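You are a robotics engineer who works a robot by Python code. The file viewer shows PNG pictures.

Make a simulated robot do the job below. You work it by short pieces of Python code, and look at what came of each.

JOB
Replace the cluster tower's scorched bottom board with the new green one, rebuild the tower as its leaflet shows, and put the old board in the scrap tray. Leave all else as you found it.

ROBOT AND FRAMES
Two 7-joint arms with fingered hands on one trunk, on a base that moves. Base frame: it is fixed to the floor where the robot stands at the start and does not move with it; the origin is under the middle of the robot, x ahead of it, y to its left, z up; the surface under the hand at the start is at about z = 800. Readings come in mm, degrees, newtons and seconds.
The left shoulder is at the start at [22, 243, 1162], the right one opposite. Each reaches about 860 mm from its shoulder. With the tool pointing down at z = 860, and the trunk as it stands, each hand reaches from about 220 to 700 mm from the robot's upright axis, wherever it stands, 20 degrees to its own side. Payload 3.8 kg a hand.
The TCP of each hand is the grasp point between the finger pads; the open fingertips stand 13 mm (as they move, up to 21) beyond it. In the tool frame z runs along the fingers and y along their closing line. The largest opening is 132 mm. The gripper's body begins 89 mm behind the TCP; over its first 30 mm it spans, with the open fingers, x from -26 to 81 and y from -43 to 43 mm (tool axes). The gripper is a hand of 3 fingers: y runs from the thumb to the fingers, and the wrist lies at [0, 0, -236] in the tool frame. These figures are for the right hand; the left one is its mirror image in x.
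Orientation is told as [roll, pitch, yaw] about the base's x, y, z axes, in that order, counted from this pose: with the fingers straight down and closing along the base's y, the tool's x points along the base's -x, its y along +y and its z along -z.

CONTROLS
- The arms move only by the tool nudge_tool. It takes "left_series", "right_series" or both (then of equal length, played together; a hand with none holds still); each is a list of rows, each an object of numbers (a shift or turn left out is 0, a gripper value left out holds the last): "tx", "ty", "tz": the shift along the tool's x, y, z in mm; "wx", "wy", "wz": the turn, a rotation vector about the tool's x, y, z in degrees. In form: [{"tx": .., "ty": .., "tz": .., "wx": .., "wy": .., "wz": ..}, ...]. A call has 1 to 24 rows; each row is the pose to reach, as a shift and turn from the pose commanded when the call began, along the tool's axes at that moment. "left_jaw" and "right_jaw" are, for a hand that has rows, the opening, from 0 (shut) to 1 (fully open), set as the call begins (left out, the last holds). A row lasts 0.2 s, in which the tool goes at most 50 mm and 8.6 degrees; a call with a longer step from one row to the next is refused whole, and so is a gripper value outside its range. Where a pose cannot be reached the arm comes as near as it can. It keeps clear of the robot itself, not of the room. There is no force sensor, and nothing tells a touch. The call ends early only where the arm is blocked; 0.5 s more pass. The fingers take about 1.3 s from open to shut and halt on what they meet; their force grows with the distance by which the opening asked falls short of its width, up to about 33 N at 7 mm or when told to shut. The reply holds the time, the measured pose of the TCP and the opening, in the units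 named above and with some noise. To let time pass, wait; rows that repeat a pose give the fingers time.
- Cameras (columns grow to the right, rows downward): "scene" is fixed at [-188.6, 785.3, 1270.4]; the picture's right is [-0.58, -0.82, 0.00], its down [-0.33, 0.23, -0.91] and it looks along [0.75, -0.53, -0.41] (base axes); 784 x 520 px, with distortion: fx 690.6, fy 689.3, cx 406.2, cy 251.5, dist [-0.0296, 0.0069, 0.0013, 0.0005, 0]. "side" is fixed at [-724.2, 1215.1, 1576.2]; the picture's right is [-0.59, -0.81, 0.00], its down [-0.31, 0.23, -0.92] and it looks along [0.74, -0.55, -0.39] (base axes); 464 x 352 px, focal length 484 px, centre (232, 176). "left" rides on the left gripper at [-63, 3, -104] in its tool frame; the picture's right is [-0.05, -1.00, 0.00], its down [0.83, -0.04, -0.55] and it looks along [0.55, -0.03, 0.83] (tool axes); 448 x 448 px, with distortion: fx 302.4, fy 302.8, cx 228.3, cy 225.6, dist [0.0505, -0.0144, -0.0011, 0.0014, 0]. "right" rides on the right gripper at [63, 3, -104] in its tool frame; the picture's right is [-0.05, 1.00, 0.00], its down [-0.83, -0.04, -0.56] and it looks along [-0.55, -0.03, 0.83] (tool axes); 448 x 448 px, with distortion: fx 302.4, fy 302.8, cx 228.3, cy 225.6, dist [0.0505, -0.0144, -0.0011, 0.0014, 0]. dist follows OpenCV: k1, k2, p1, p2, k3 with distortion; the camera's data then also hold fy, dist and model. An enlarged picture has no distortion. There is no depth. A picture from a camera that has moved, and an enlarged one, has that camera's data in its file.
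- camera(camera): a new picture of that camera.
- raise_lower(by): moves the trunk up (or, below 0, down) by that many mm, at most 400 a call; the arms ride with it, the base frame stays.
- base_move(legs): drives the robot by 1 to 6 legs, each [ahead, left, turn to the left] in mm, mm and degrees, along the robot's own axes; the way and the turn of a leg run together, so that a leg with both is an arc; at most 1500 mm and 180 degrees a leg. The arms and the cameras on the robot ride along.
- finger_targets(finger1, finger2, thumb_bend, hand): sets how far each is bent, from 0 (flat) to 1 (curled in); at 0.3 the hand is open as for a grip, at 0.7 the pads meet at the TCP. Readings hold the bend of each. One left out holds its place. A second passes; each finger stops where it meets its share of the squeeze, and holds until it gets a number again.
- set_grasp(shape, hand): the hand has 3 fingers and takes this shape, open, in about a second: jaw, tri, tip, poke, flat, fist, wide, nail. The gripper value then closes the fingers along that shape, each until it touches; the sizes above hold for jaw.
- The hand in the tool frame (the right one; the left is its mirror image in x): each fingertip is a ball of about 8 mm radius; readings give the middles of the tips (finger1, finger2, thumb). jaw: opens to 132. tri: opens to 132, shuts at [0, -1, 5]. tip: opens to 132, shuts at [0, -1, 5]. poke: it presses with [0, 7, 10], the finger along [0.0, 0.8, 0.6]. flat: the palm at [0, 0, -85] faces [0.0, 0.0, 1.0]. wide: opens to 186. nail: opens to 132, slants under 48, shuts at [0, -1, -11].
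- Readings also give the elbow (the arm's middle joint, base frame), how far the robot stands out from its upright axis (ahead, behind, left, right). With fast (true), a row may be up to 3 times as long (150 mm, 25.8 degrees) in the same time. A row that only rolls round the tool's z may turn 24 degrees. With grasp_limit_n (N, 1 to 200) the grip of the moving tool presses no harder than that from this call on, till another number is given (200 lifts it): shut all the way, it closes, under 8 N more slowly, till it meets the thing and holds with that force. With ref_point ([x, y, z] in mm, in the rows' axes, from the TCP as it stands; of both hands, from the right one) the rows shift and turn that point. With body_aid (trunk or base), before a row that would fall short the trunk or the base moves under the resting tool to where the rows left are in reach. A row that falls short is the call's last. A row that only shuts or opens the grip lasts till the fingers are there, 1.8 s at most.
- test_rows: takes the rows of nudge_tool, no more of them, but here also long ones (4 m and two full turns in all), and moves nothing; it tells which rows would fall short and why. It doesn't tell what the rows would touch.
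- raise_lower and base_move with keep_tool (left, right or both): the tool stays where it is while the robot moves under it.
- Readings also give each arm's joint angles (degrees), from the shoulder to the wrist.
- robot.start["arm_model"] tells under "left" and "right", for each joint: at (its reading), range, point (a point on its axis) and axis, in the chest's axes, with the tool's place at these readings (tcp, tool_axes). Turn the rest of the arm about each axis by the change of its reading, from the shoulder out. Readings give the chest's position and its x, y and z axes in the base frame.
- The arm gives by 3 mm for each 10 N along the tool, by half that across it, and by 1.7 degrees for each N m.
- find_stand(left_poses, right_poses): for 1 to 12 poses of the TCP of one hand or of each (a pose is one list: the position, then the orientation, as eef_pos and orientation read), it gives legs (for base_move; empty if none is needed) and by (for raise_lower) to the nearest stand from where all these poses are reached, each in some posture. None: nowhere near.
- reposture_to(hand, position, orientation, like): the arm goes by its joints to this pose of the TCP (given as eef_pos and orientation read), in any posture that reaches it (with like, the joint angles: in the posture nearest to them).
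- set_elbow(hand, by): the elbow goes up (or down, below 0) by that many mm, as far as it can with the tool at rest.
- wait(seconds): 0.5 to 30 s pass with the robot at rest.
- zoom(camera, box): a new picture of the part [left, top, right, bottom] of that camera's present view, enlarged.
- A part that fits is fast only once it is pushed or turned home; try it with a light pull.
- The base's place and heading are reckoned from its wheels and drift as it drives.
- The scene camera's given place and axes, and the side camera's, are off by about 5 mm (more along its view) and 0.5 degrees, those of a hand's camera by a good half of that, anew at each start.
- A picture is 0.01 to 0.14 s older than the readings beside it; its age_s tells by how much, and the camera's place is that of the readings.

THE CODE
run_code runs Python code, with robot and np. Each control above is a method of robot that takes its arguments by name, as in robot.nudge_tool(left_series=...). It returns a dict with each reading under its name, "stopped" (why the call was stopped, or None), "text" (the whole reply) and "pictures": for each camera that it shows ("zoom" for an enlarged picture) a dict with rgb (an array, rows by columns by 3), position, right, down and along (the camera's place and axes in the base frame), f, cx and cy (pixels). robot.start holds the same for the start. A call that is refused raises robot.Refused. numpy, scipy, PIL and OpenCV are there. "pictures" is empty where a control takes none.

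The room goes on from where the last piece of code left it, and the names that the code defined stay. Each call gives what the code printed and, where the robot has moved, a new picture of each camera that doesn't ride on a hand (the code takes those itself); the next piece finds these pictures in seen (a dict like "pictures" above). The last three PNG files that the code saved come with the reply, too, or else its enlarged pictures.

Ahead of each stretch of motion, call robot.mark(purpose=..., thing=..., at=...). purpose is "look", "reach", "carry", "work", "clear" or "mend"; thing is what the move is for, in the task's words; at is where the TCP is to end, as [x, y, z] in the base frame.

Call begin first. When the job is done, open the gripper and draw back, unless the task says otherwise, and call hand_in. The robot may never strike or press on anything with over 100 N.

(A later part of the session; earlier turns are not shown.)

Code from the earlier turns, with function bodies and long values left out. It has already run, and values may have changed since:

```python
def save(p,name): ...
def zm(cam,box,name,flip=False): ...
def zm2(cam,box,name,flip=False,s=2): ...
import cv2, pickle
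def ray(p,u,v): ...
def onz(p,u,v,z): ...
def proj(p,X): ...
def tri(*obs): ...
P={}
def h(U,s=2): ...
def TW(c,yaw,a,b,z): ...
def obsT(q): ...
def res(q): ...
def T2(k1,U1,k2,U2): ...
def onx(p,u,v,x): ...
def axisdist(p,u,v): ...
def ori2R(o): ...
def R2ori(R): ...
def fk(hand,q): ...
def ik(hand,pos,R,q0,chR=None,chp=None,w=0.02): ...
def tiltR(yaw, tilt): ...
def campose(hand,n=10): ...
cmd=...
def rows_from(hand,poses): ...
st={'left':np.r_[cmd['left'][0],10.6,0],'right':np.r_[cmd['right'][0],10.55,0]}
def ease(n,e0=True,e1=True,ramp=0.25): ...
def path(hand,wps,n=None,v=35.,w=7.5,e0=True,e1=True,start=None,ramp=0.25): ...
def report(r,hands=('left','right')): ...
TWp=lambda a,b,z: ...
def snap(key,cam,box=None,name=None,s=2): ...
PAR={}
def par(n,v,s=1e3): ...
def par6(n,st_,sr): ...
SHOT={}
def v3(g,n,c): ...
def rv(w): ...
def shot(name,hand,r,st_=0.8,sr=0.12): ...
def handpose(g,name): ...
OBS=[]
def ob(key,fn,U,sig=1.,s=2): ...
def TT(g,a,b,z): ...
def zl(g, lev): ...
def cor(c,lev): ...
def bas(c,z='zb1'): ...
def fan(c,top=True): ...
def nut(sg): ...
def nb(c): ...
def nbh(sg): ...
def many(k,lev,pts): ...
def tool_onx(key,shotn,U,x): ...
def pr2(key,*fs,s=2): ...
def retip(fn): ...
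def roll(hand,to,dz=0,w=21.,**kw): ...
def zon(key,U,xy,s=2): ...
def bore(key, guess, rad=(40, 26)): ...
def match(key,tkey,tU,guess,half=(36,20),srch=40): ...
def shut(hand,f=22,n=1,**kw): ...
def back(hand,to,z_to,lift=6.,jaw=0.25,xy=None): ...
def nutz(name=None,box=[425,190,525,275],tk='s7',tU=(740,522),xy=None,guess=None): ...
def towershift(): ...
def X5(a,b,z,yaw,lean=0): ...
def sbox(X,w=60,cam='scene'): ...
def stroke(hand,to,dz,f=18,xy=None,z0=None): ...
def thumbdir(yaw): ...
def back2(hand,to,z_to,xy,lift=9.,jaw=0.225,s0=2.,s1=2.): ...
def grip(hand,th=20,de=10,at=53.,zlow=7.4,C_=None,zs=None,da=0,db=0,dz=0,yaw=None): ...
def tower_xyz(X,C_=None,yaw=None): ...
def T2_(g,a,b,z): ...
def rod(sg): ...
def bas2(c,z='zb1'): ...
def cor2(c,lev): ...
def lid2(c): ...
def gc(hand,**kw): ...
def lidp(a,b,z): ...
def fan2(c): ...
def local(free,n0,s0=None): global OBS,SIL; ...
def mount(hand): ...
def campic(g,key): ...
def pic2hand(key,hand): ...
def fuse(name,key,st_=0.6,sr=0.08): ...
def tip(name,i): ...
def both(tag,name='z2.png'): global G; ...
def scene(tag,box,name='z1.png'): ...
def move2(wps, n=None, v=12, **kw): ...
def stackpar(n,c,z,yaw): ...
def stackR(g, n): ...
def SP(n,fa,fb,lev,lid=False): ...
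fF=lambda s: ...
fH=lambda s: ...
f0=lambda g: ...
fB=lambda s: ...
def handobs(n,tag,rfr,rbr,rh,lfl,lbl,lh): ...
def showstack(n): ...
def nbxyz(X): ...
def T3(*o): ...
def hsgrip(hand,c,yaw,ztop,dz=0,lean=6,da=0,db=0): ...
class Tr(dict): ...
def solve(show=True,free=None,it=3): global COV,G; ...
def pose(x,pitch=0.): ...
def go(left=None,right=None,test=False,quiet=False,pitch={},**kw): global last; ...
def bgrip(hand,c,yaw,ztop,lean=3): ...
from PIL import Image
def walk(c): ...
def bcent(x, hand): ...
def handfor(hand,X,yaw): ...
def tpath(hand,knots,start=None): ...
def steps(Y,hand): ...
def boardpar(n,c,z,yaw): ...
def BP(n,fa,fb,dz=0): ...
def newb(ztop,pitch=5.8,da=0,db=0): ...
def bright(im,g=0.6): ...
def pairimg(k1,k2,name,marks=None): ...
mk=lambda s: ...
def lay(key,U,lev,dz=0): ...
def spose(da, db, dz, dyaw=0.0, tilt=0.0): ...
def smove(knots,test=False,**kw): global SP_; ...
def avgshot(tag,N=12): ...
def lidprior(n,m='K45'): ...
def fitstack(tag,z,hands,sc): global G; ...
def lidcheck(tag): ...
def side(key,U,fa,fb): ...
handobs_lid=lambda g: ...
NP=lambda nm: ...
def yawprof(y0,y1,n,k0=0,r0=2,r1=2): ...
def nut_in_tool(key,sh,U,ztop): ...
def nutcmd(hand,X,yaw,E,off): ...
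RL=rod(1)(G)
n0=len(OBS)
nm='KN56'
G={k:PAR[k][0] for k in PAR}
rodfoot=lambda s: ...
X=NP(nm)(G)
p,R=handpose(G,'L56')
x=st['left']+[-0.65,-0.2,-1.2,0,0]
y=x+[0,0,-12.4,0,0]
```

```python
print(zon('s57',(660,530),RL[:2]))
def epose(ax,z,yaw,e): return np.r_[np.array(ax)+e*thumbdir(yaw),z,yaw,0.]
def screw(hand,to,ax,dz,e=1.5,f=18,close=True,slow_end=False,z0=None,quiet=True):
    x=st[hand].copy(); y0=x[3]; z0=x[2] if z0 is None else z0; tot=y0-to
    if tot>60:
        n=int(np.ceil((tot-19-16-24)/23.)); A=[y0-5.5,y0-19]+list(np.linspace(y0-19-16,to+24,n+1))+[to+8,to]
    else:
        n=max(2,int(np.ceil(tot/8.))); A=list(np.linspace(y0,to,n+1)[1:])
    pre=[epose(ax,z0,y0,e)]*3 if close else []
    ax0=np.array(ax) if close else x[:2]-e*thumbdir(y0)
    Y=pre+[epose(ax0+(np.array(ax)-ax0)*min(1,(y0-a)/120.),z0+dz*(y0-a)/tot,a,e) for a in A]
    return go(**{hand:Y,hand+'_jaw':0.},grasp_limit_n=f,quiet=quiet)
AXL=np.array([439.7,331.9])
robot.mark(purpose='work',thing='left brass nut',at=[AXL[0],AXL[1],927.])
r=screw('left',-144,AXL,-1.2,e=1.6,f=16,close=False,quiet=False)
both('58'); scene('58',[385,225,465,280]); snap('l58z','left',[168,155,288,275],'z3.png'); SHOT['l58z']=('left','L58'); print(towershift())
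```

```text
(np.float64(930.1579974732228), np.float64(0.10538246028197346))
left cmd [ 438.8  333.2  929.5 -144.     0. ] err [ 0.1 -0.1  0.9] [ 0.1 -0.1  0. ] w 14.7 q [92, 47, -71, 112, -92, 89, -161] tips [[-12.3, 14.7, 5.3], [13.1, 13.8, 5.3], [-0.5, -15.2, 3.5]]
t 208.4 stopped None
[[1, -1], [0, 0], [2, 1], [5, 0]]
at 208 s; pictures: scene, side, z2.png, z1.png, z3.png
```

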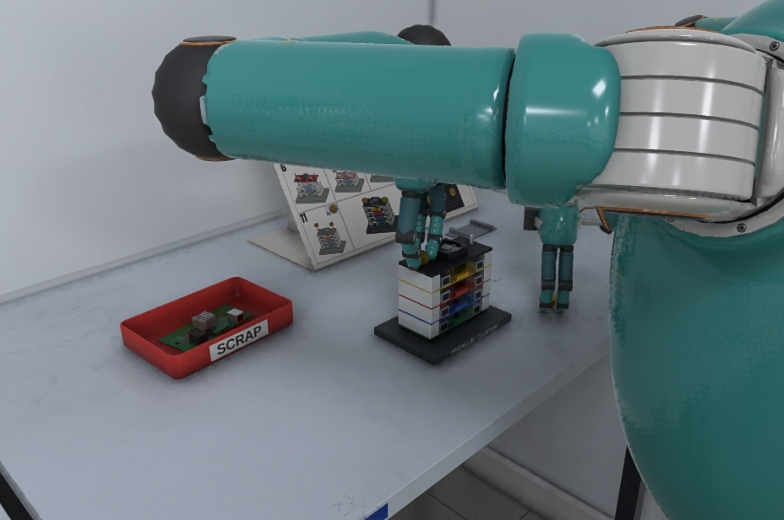

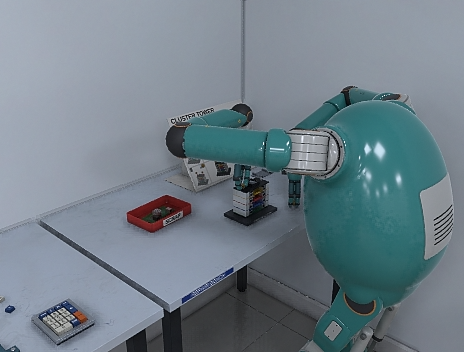

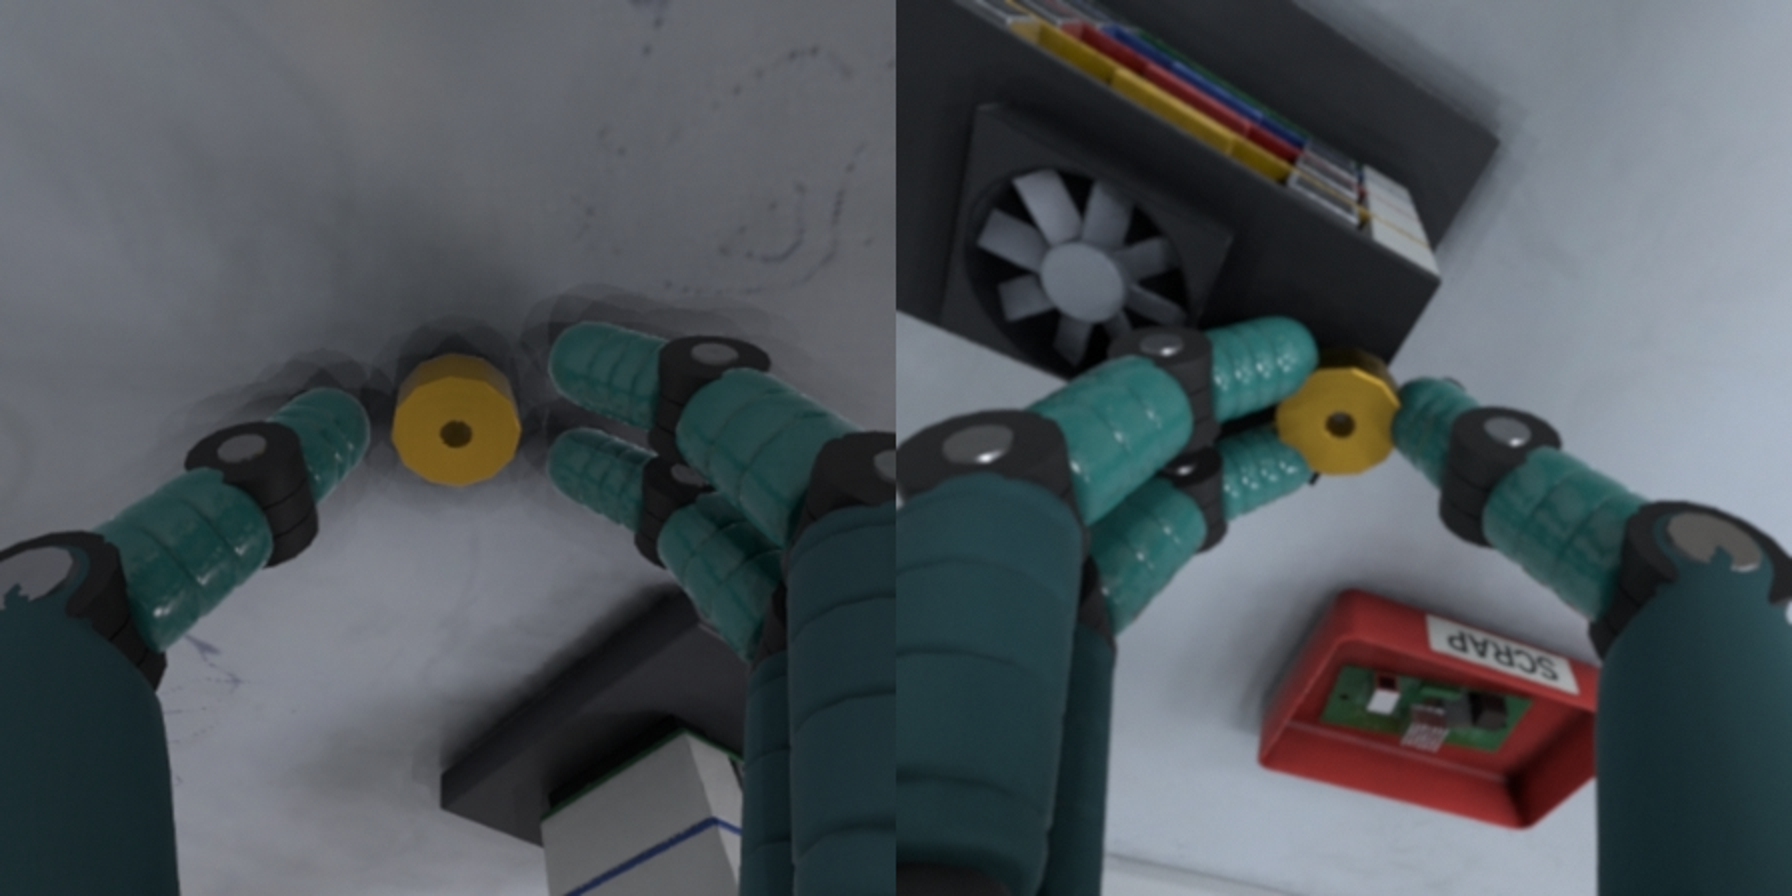

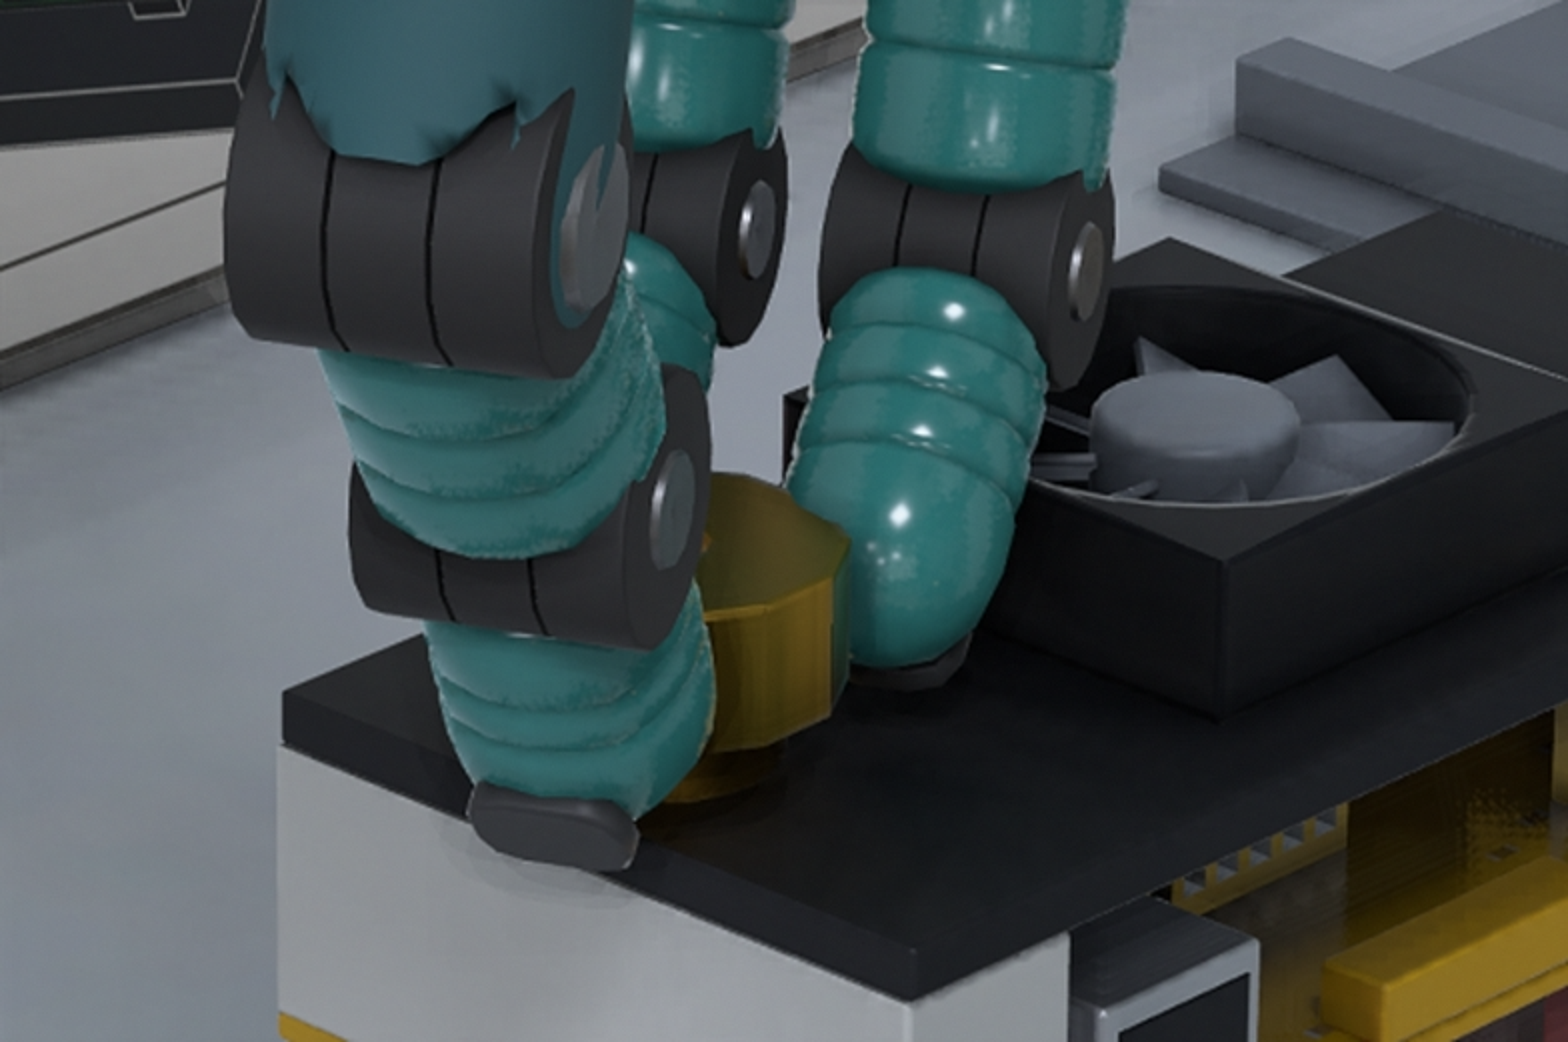

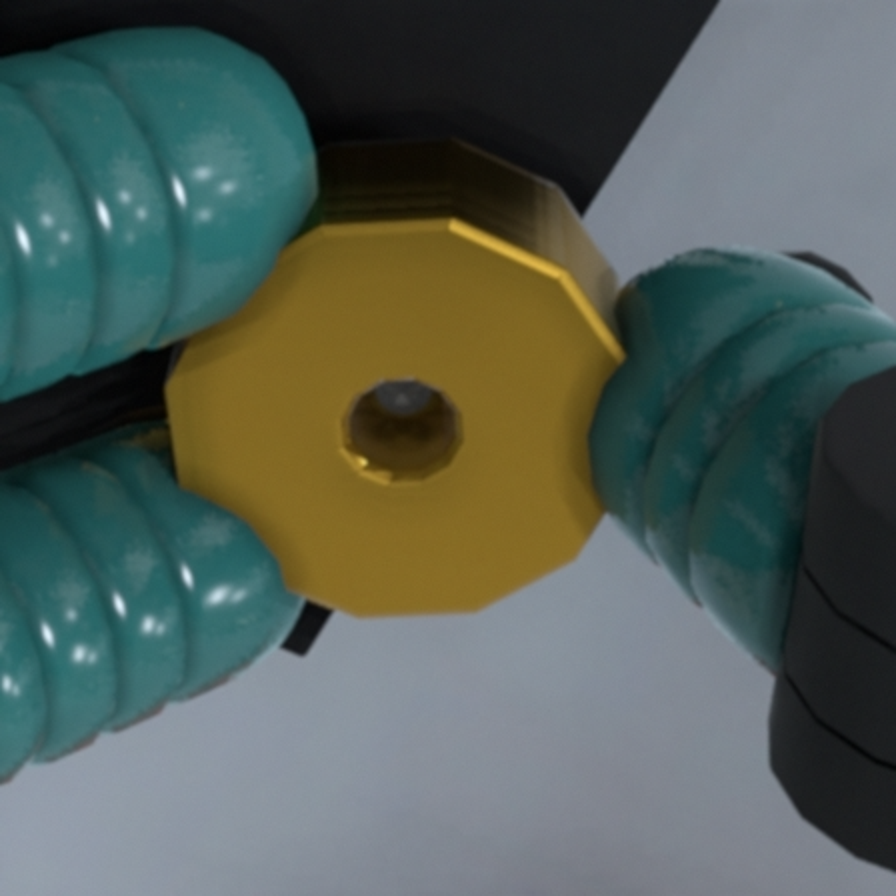

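```python
r=back2('left',180,929.3,AXL,lift=7,s0=2.,s1=1.6); report(r,['left'])
NB_=[385,225,465,280]
def nz(tag,ref='s57',refU=(660,530),guess=None,name='z1.png',box=None,xy=None):
    scene(tag,NB_ if box is None else box,name); U,sc=match('s'+tag,ref,refU,refU if guess is None else guess,half=(56,28),srch=50)
    z,lat=zon('s'+tag,U,RL[:2] if xy is None else xy); print(tag,'bore',U,sc,'z',round(z,2),'lat',round(lat,2)); return z,U,sc
z,U,sc=nz('59')
snap('l59z','left',[168,155,288,275],'z3.png'); print(towershift())
print([ (match('s59','s57',u,u,half=(30,30),srch=20)[0]-u).tolist() for u in[(915,975),(1222,575)]])
```

```text
left cmd [439.7 333.5 929.3 180.    0. ] err [0.  0.6 1.3] [ 0.  -0.1  0.1] w 29.9 q [91, 46, -70, 111, -92, 91, 163] tips [[-12.4, 22.9, 4.7], [11.9, 22.0, 5.2], [-0.3, -23.7, 3.7]]
t 213.5 stopped None
59 bore [659 540] 0.91 z 929.44 lat 0.16
[[1, -1], [0, 0], [2, 1], [-20, 14]]
[[1, -6], [1, -6]]
at 214 s; pictures: scene, side, z1.png, z3.png
```

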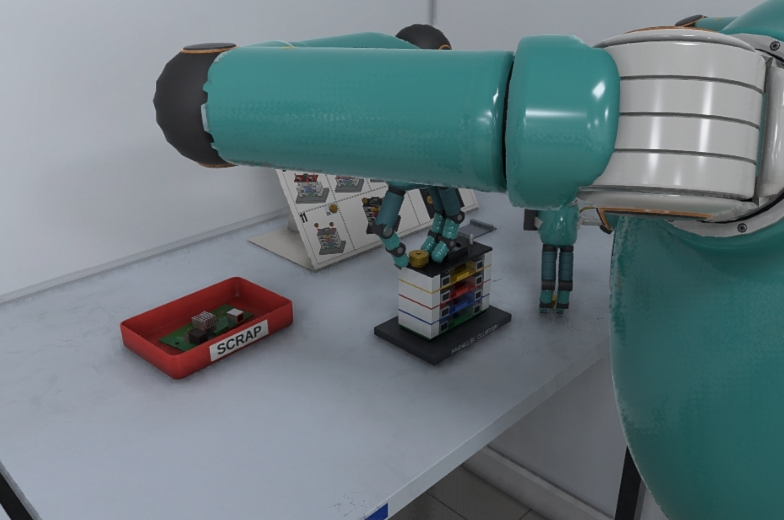

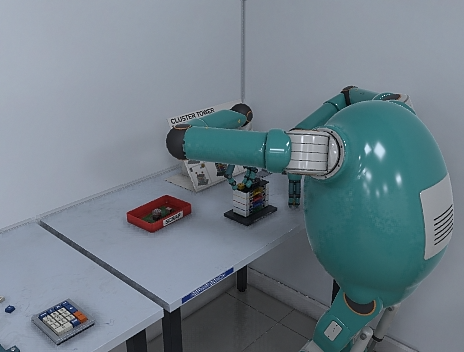

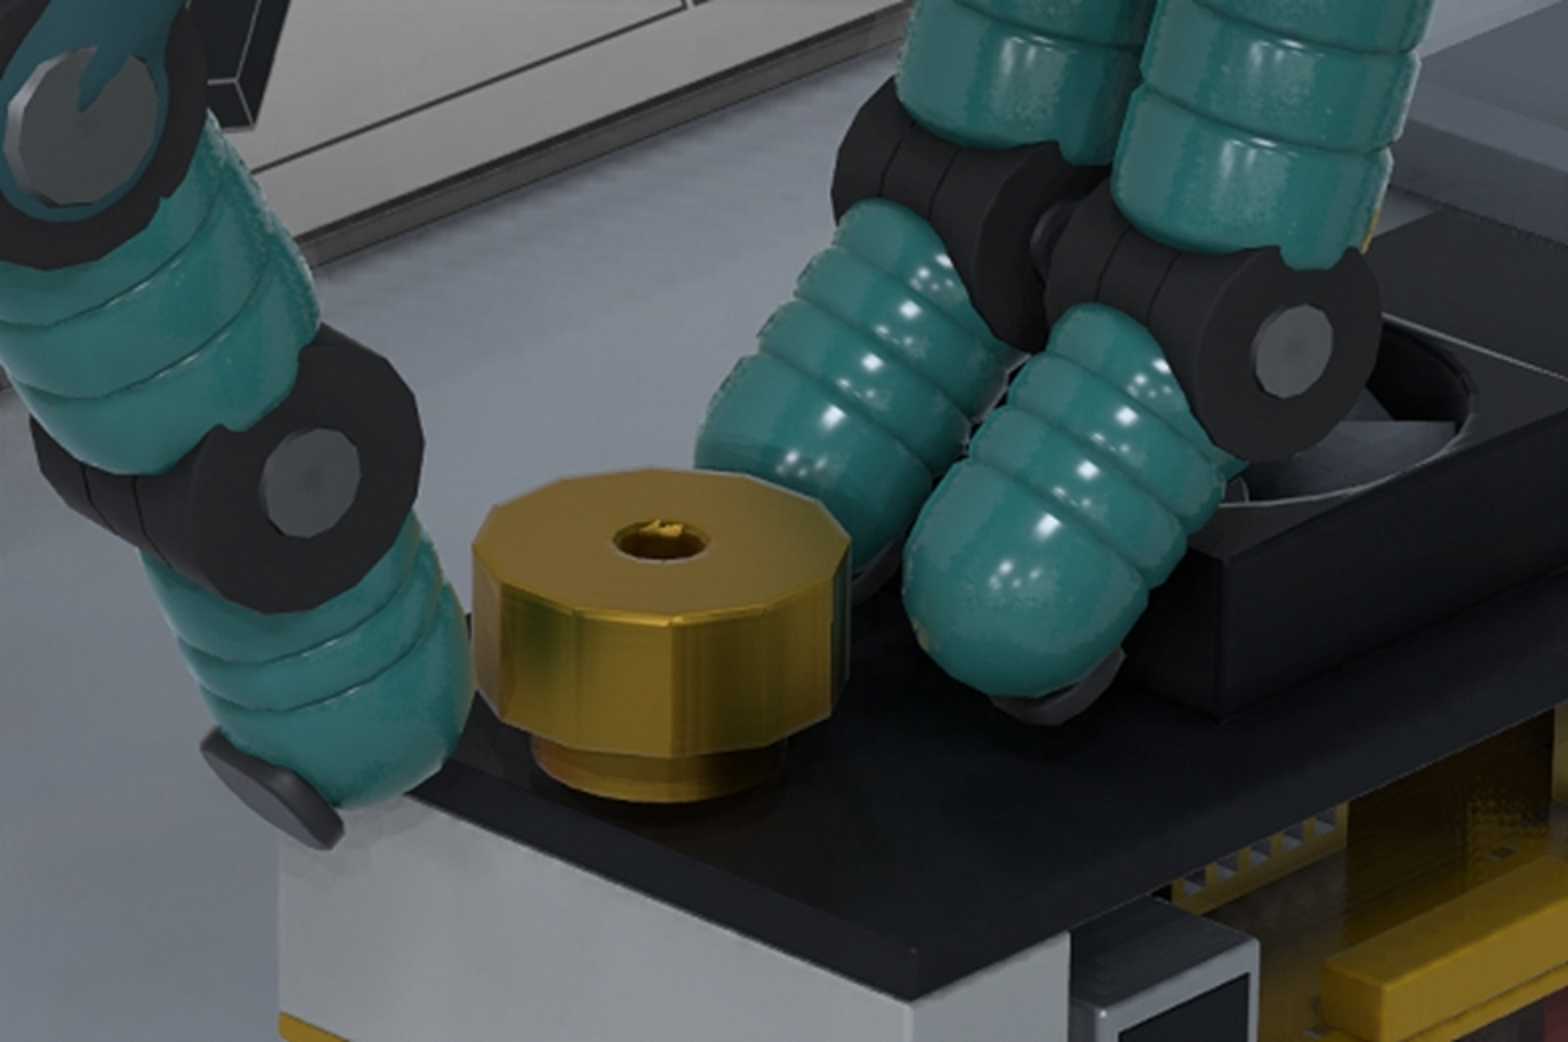

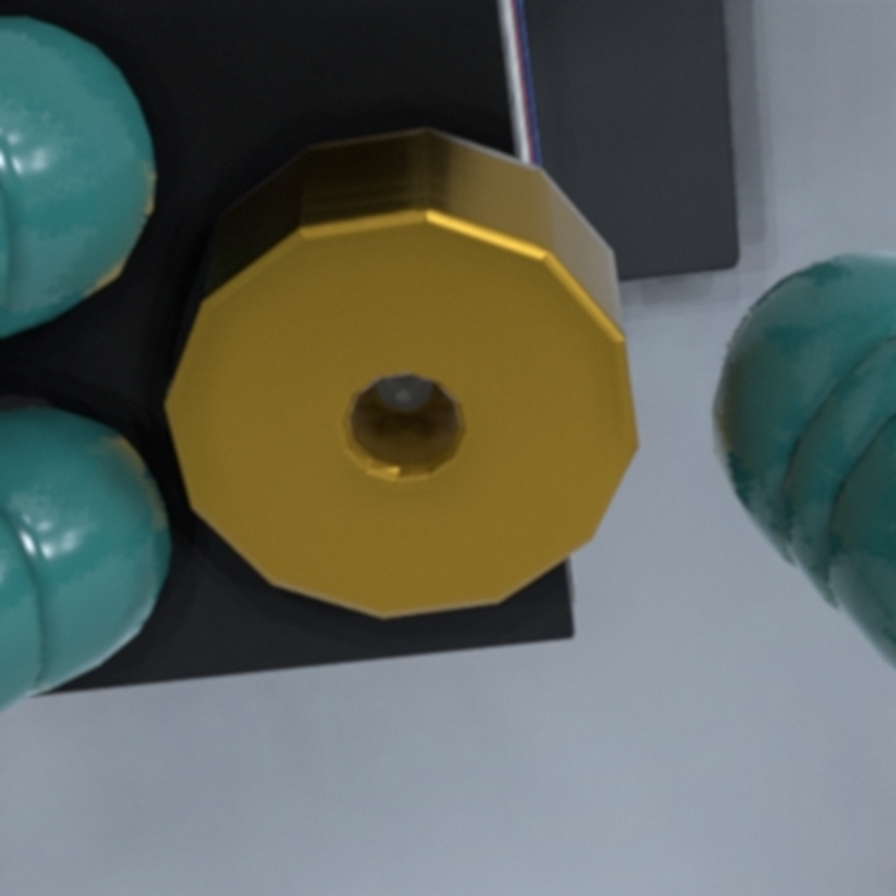

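```python
scene('59b',[380,225,520,365],'z1.png')
for nm_,u in [('lid fr',(1092,180)),('fan',(772,205)),('yel port',(1000,300)),('yel bar',(905,362)),('red port',(997,412)),('blue port',(990,520)),('blue fr',(1068,517)),('green port',(982,625)),('green fr',(1060,622)),('base fr',(1235,690)),('text',(1110,760)),('rod R',(944,85))]:
    U,sc=match('s59b','s53',u,u,half=(22,22),srch=12); print(nm_,(U-u).tolist(),sc)
```

```text
lid fr [0, -2] 0.99
fan [1, -2] 0.48
yel port [0, -2] 1.0
yel bar [0, -2] 0.98
red port [0, -2] 1.0
blue port [0, -1] 0.99
blue fr [0, -1] 0.98
green port [0, 0] 0.99
green fr [0, -1] 1.0
base fr [0, 0] 1.0
text [0, 0] 1.0
rod R [0, 0] 0.99
at 214 s; pictures: z1.png
```

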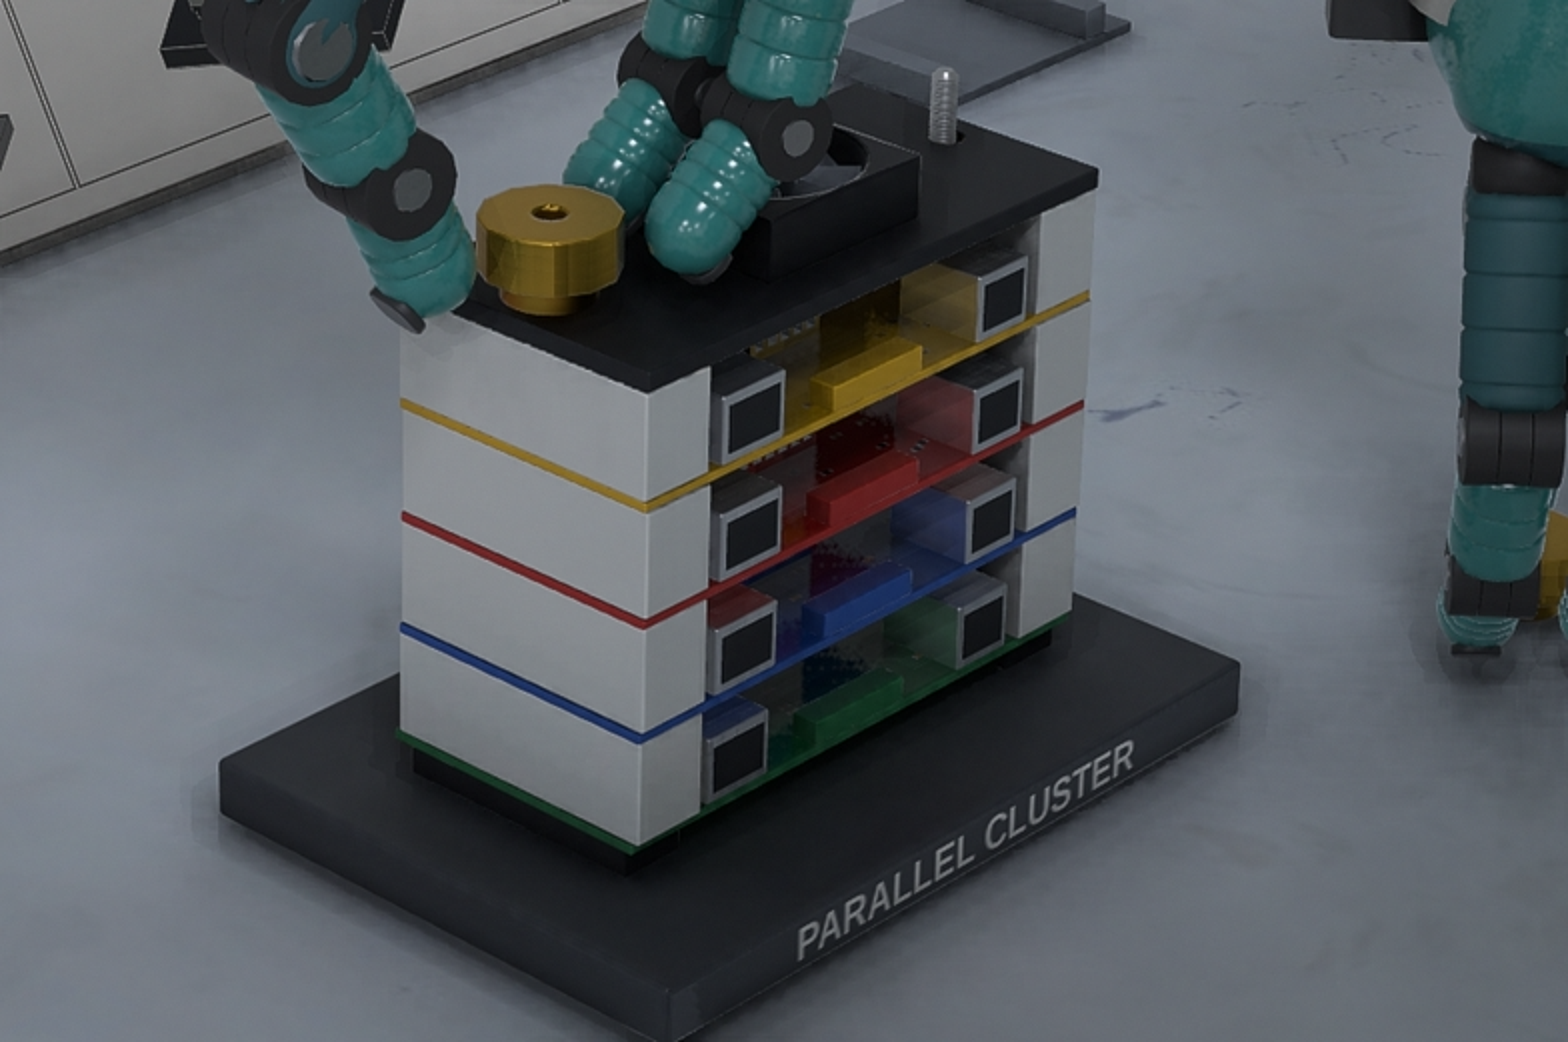

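```python
zn=z
for i in range(3):
    a0=st['left'][3]
    r=screw('left',-146,AXL,-0.85,e=1.6,f=16)
    if r['stopped']: break
    r=back2('left',182,zn-0.73-0.3,AXL,lift=7.5,s0=2.,s1=1.6)
    z,U,sc=nz(f'60{i}',ref='s59',refU=(659,540),guess=U+[0,10]); d=zn-z; zn=z; print('   down',round(d,2),towershift()[:3],r['clock'],r['stopped'])
    if abs(d-0.72)>0.22 or sc<0.7 or r['stopped']: break
snap('l60z','left',[168,155,288,275],'z3.png'); report(r,['left'])
```

```text
600 bore [937  80] 0.24 z 962.32 lat -17.52
   down -32.88 [[1, -1], [0, 0], [2, 1]] 223.3 None
left cmd [439.6 333.5 928.4 182.    0. ] err [-0.2  0.3  0.4] [-0.1 -0.1  0.2] w 27.9 q [92, 47, -72, 111, -91, 88, 165] tips [[-12.1, 21.8, 5.1], [12.0, 22.3, 4.9], [0.4, -24.4, 4.2]]
t 223.3 stopped None
at 223 s; pictures: scene, side, z1.png, z3.png
```

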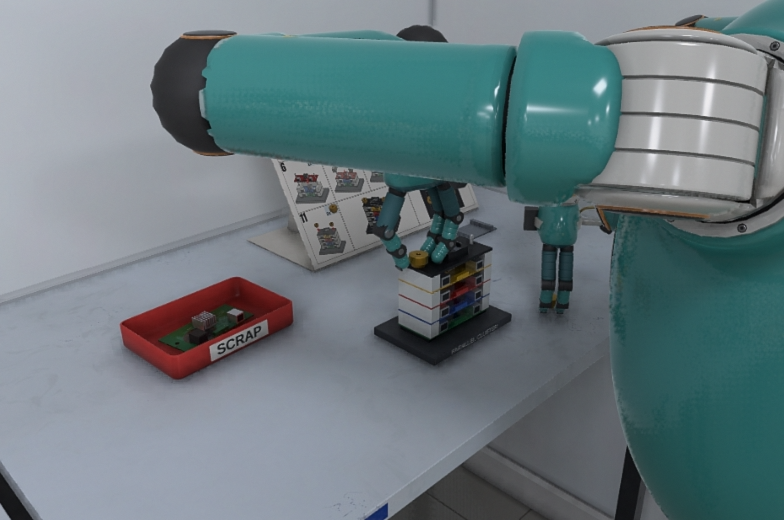

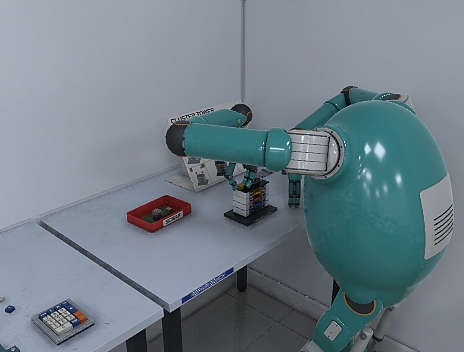

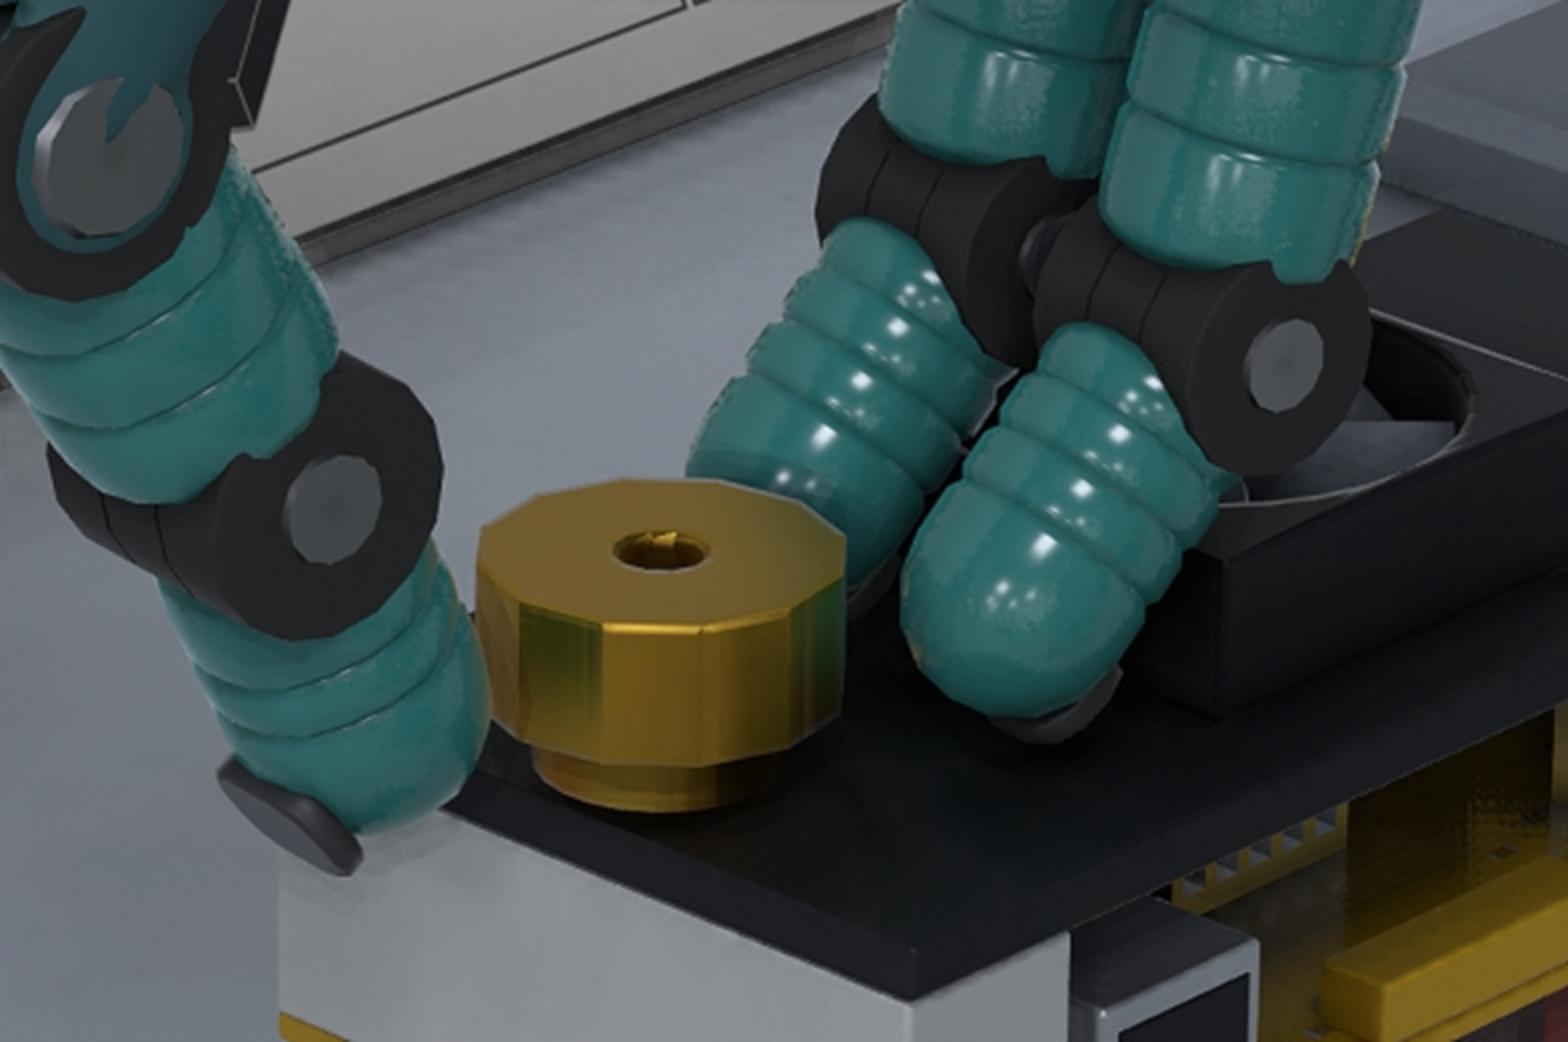

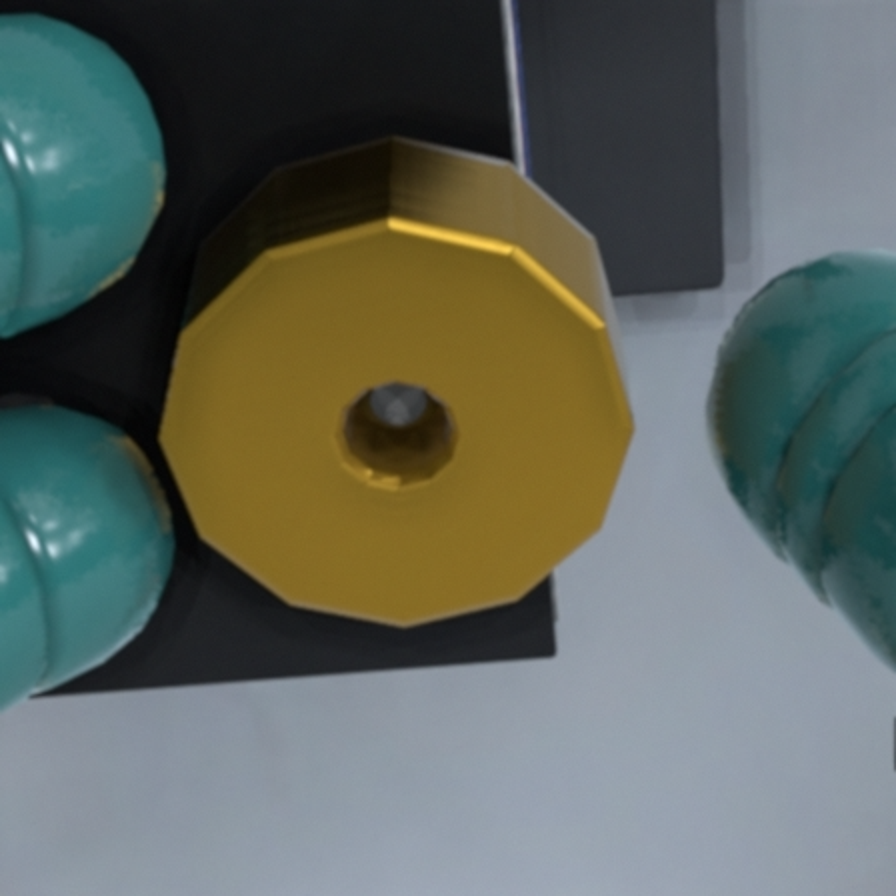

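```python
zn,UB,sc=nz('600',ref='s59',refU=(659,540),guess=(659,550))
for i in range(1,3):
    r=screw('left',-146,AXL,-0.85,e=1.6,f=16)
    if r['stopped']: break
    r=back2('left',182,zn-0.73-0.5,AXL,lift=8,s0=2.,s1=1.8)
    z,UB,sc=nz(f'60{i}',ref='s59',refU=(659,540),guess=UB+[0,10]); d=zn-z; zn=z; print('   down',round(d,2),towershift()[:3],r['clock'],r['stopped'])
    if abs(d-0.72)>0.22 or sc<0.7 or r['stopped']: break
snap('l60z','left',[168,155,288,275],'z3.png'); report(r,['left'])
print('first look at the seated nut:',[ (k,np.round(zon(k,h_,RL[:2]),2)) for k,h_ in [('s16',(701,489))] if k in SHOT])
```

```text
600 bore [657 550] 0.93 z 928.72 lat 0.29
601 bore [660 560] 0.92 z 928.0 lat 0.08
   down 0.72 [[1, -1], [0, 0], [2, 1]] 233.6 None
602 bore [658 569] 0.97 z 927.35 lat 0.21
   down 0.65 [[1, -1], [0, 0], [2, 1]] 244.0 None
left cmd [439.6 333.7 926.8 182.    0. ] err [-0.9  1.2  1.4] [ 0.1 -0.1 -0.3] w 29.2 q [96, 48, -78, 111, -89, 84, 165] tips [[-11.7, 23.9, 5.1], [12.3, 21.4, 5.0], [0.3, -23.9, 4.4]]
t 244.0 stopped None
first look at the seated nut: []
at 244 s; pictures: scene, side, z1.png, z3.png
```

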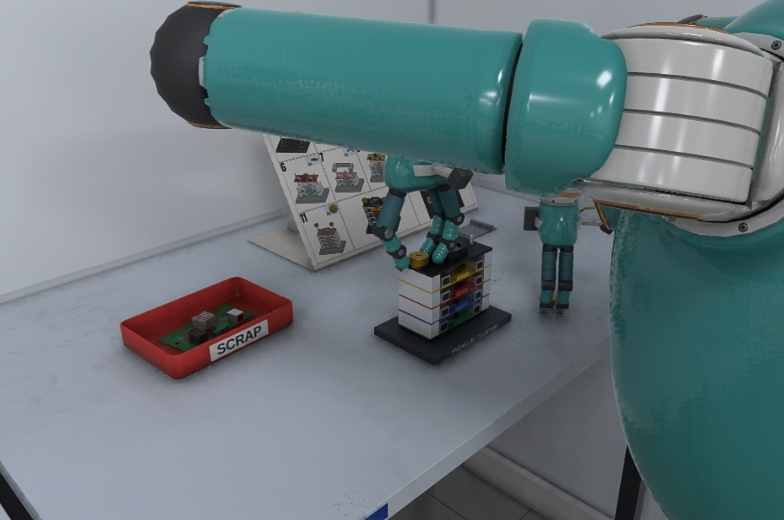

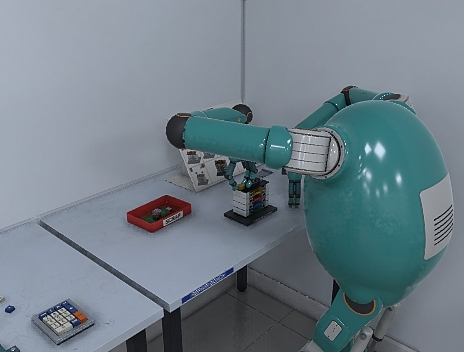

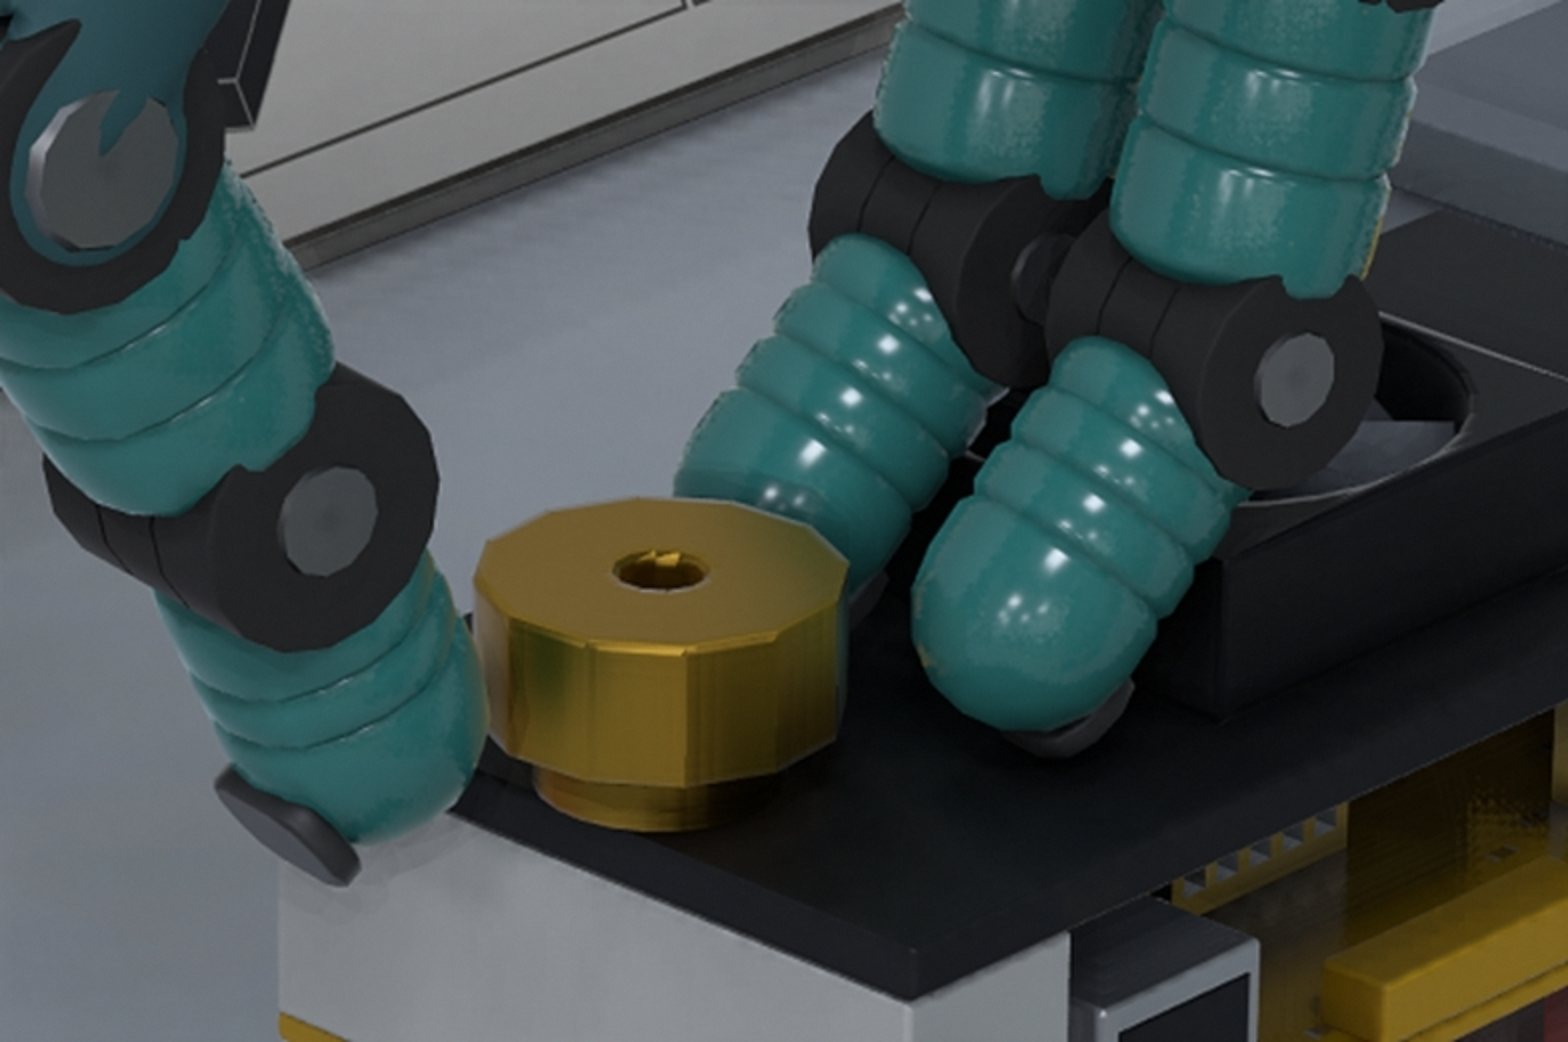

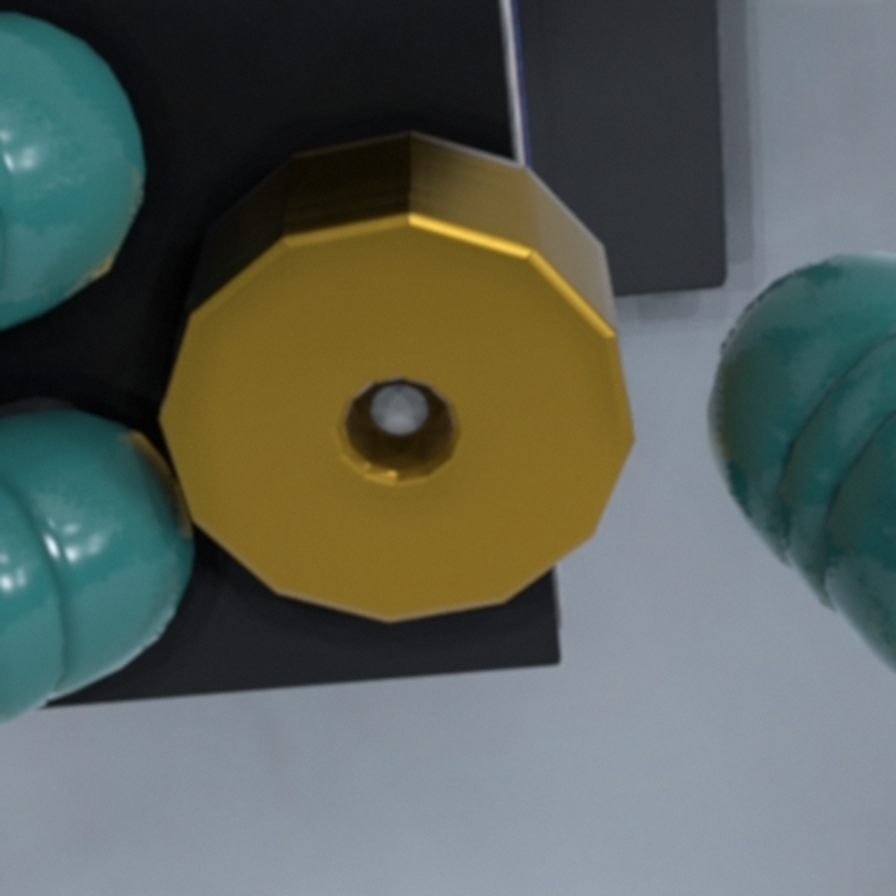

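```python
def rewarp(src,dst):
    a,b=P[src],P[dst]; s=b['f']/a['f']; M=np.array([[s,0,b['cx']-s*a['cx']],[0,s,b['cy']-s*a['cy']]])
    return cv2.warpAffine(a['rgb'],M,b['rgb'].shape[1::-1],flags=cv2.INTER_CUBIC)
for src in ['s6','s16']:
    P['w']=dict(P['s602']); P['w']['rgb']=rewarp(src,'s602'); SHOT['w']=('scene',None)
    U_,sc=match('w','s59',(659,540),(659,575),half=(56,28),srch=40); print(src,U_,sc,np.round(zon('w',U_,RL[:2]),2),'lid',[(match('w','s602',u,u,half=(30,30),srch=20)[0]-u).tolist() for u in[(915,975),(1222,575),(1105,1000-20)]])
    if src=='s6': Image.fromarray(P['w']['rgb']).resize((1568,1042),Image.BICUBIC).save('z1.png')
```

```text
s6 [653 571] 0.89 [927.21   0.54] lid [[-17, -2], [4, 0], [-13, -2]]
s16 [699 567] 0.36 [927.53  -2.49] lid [[-17, -1], [0, -1], [-14, 0]]
at 244 s; pictures: z1.png
```

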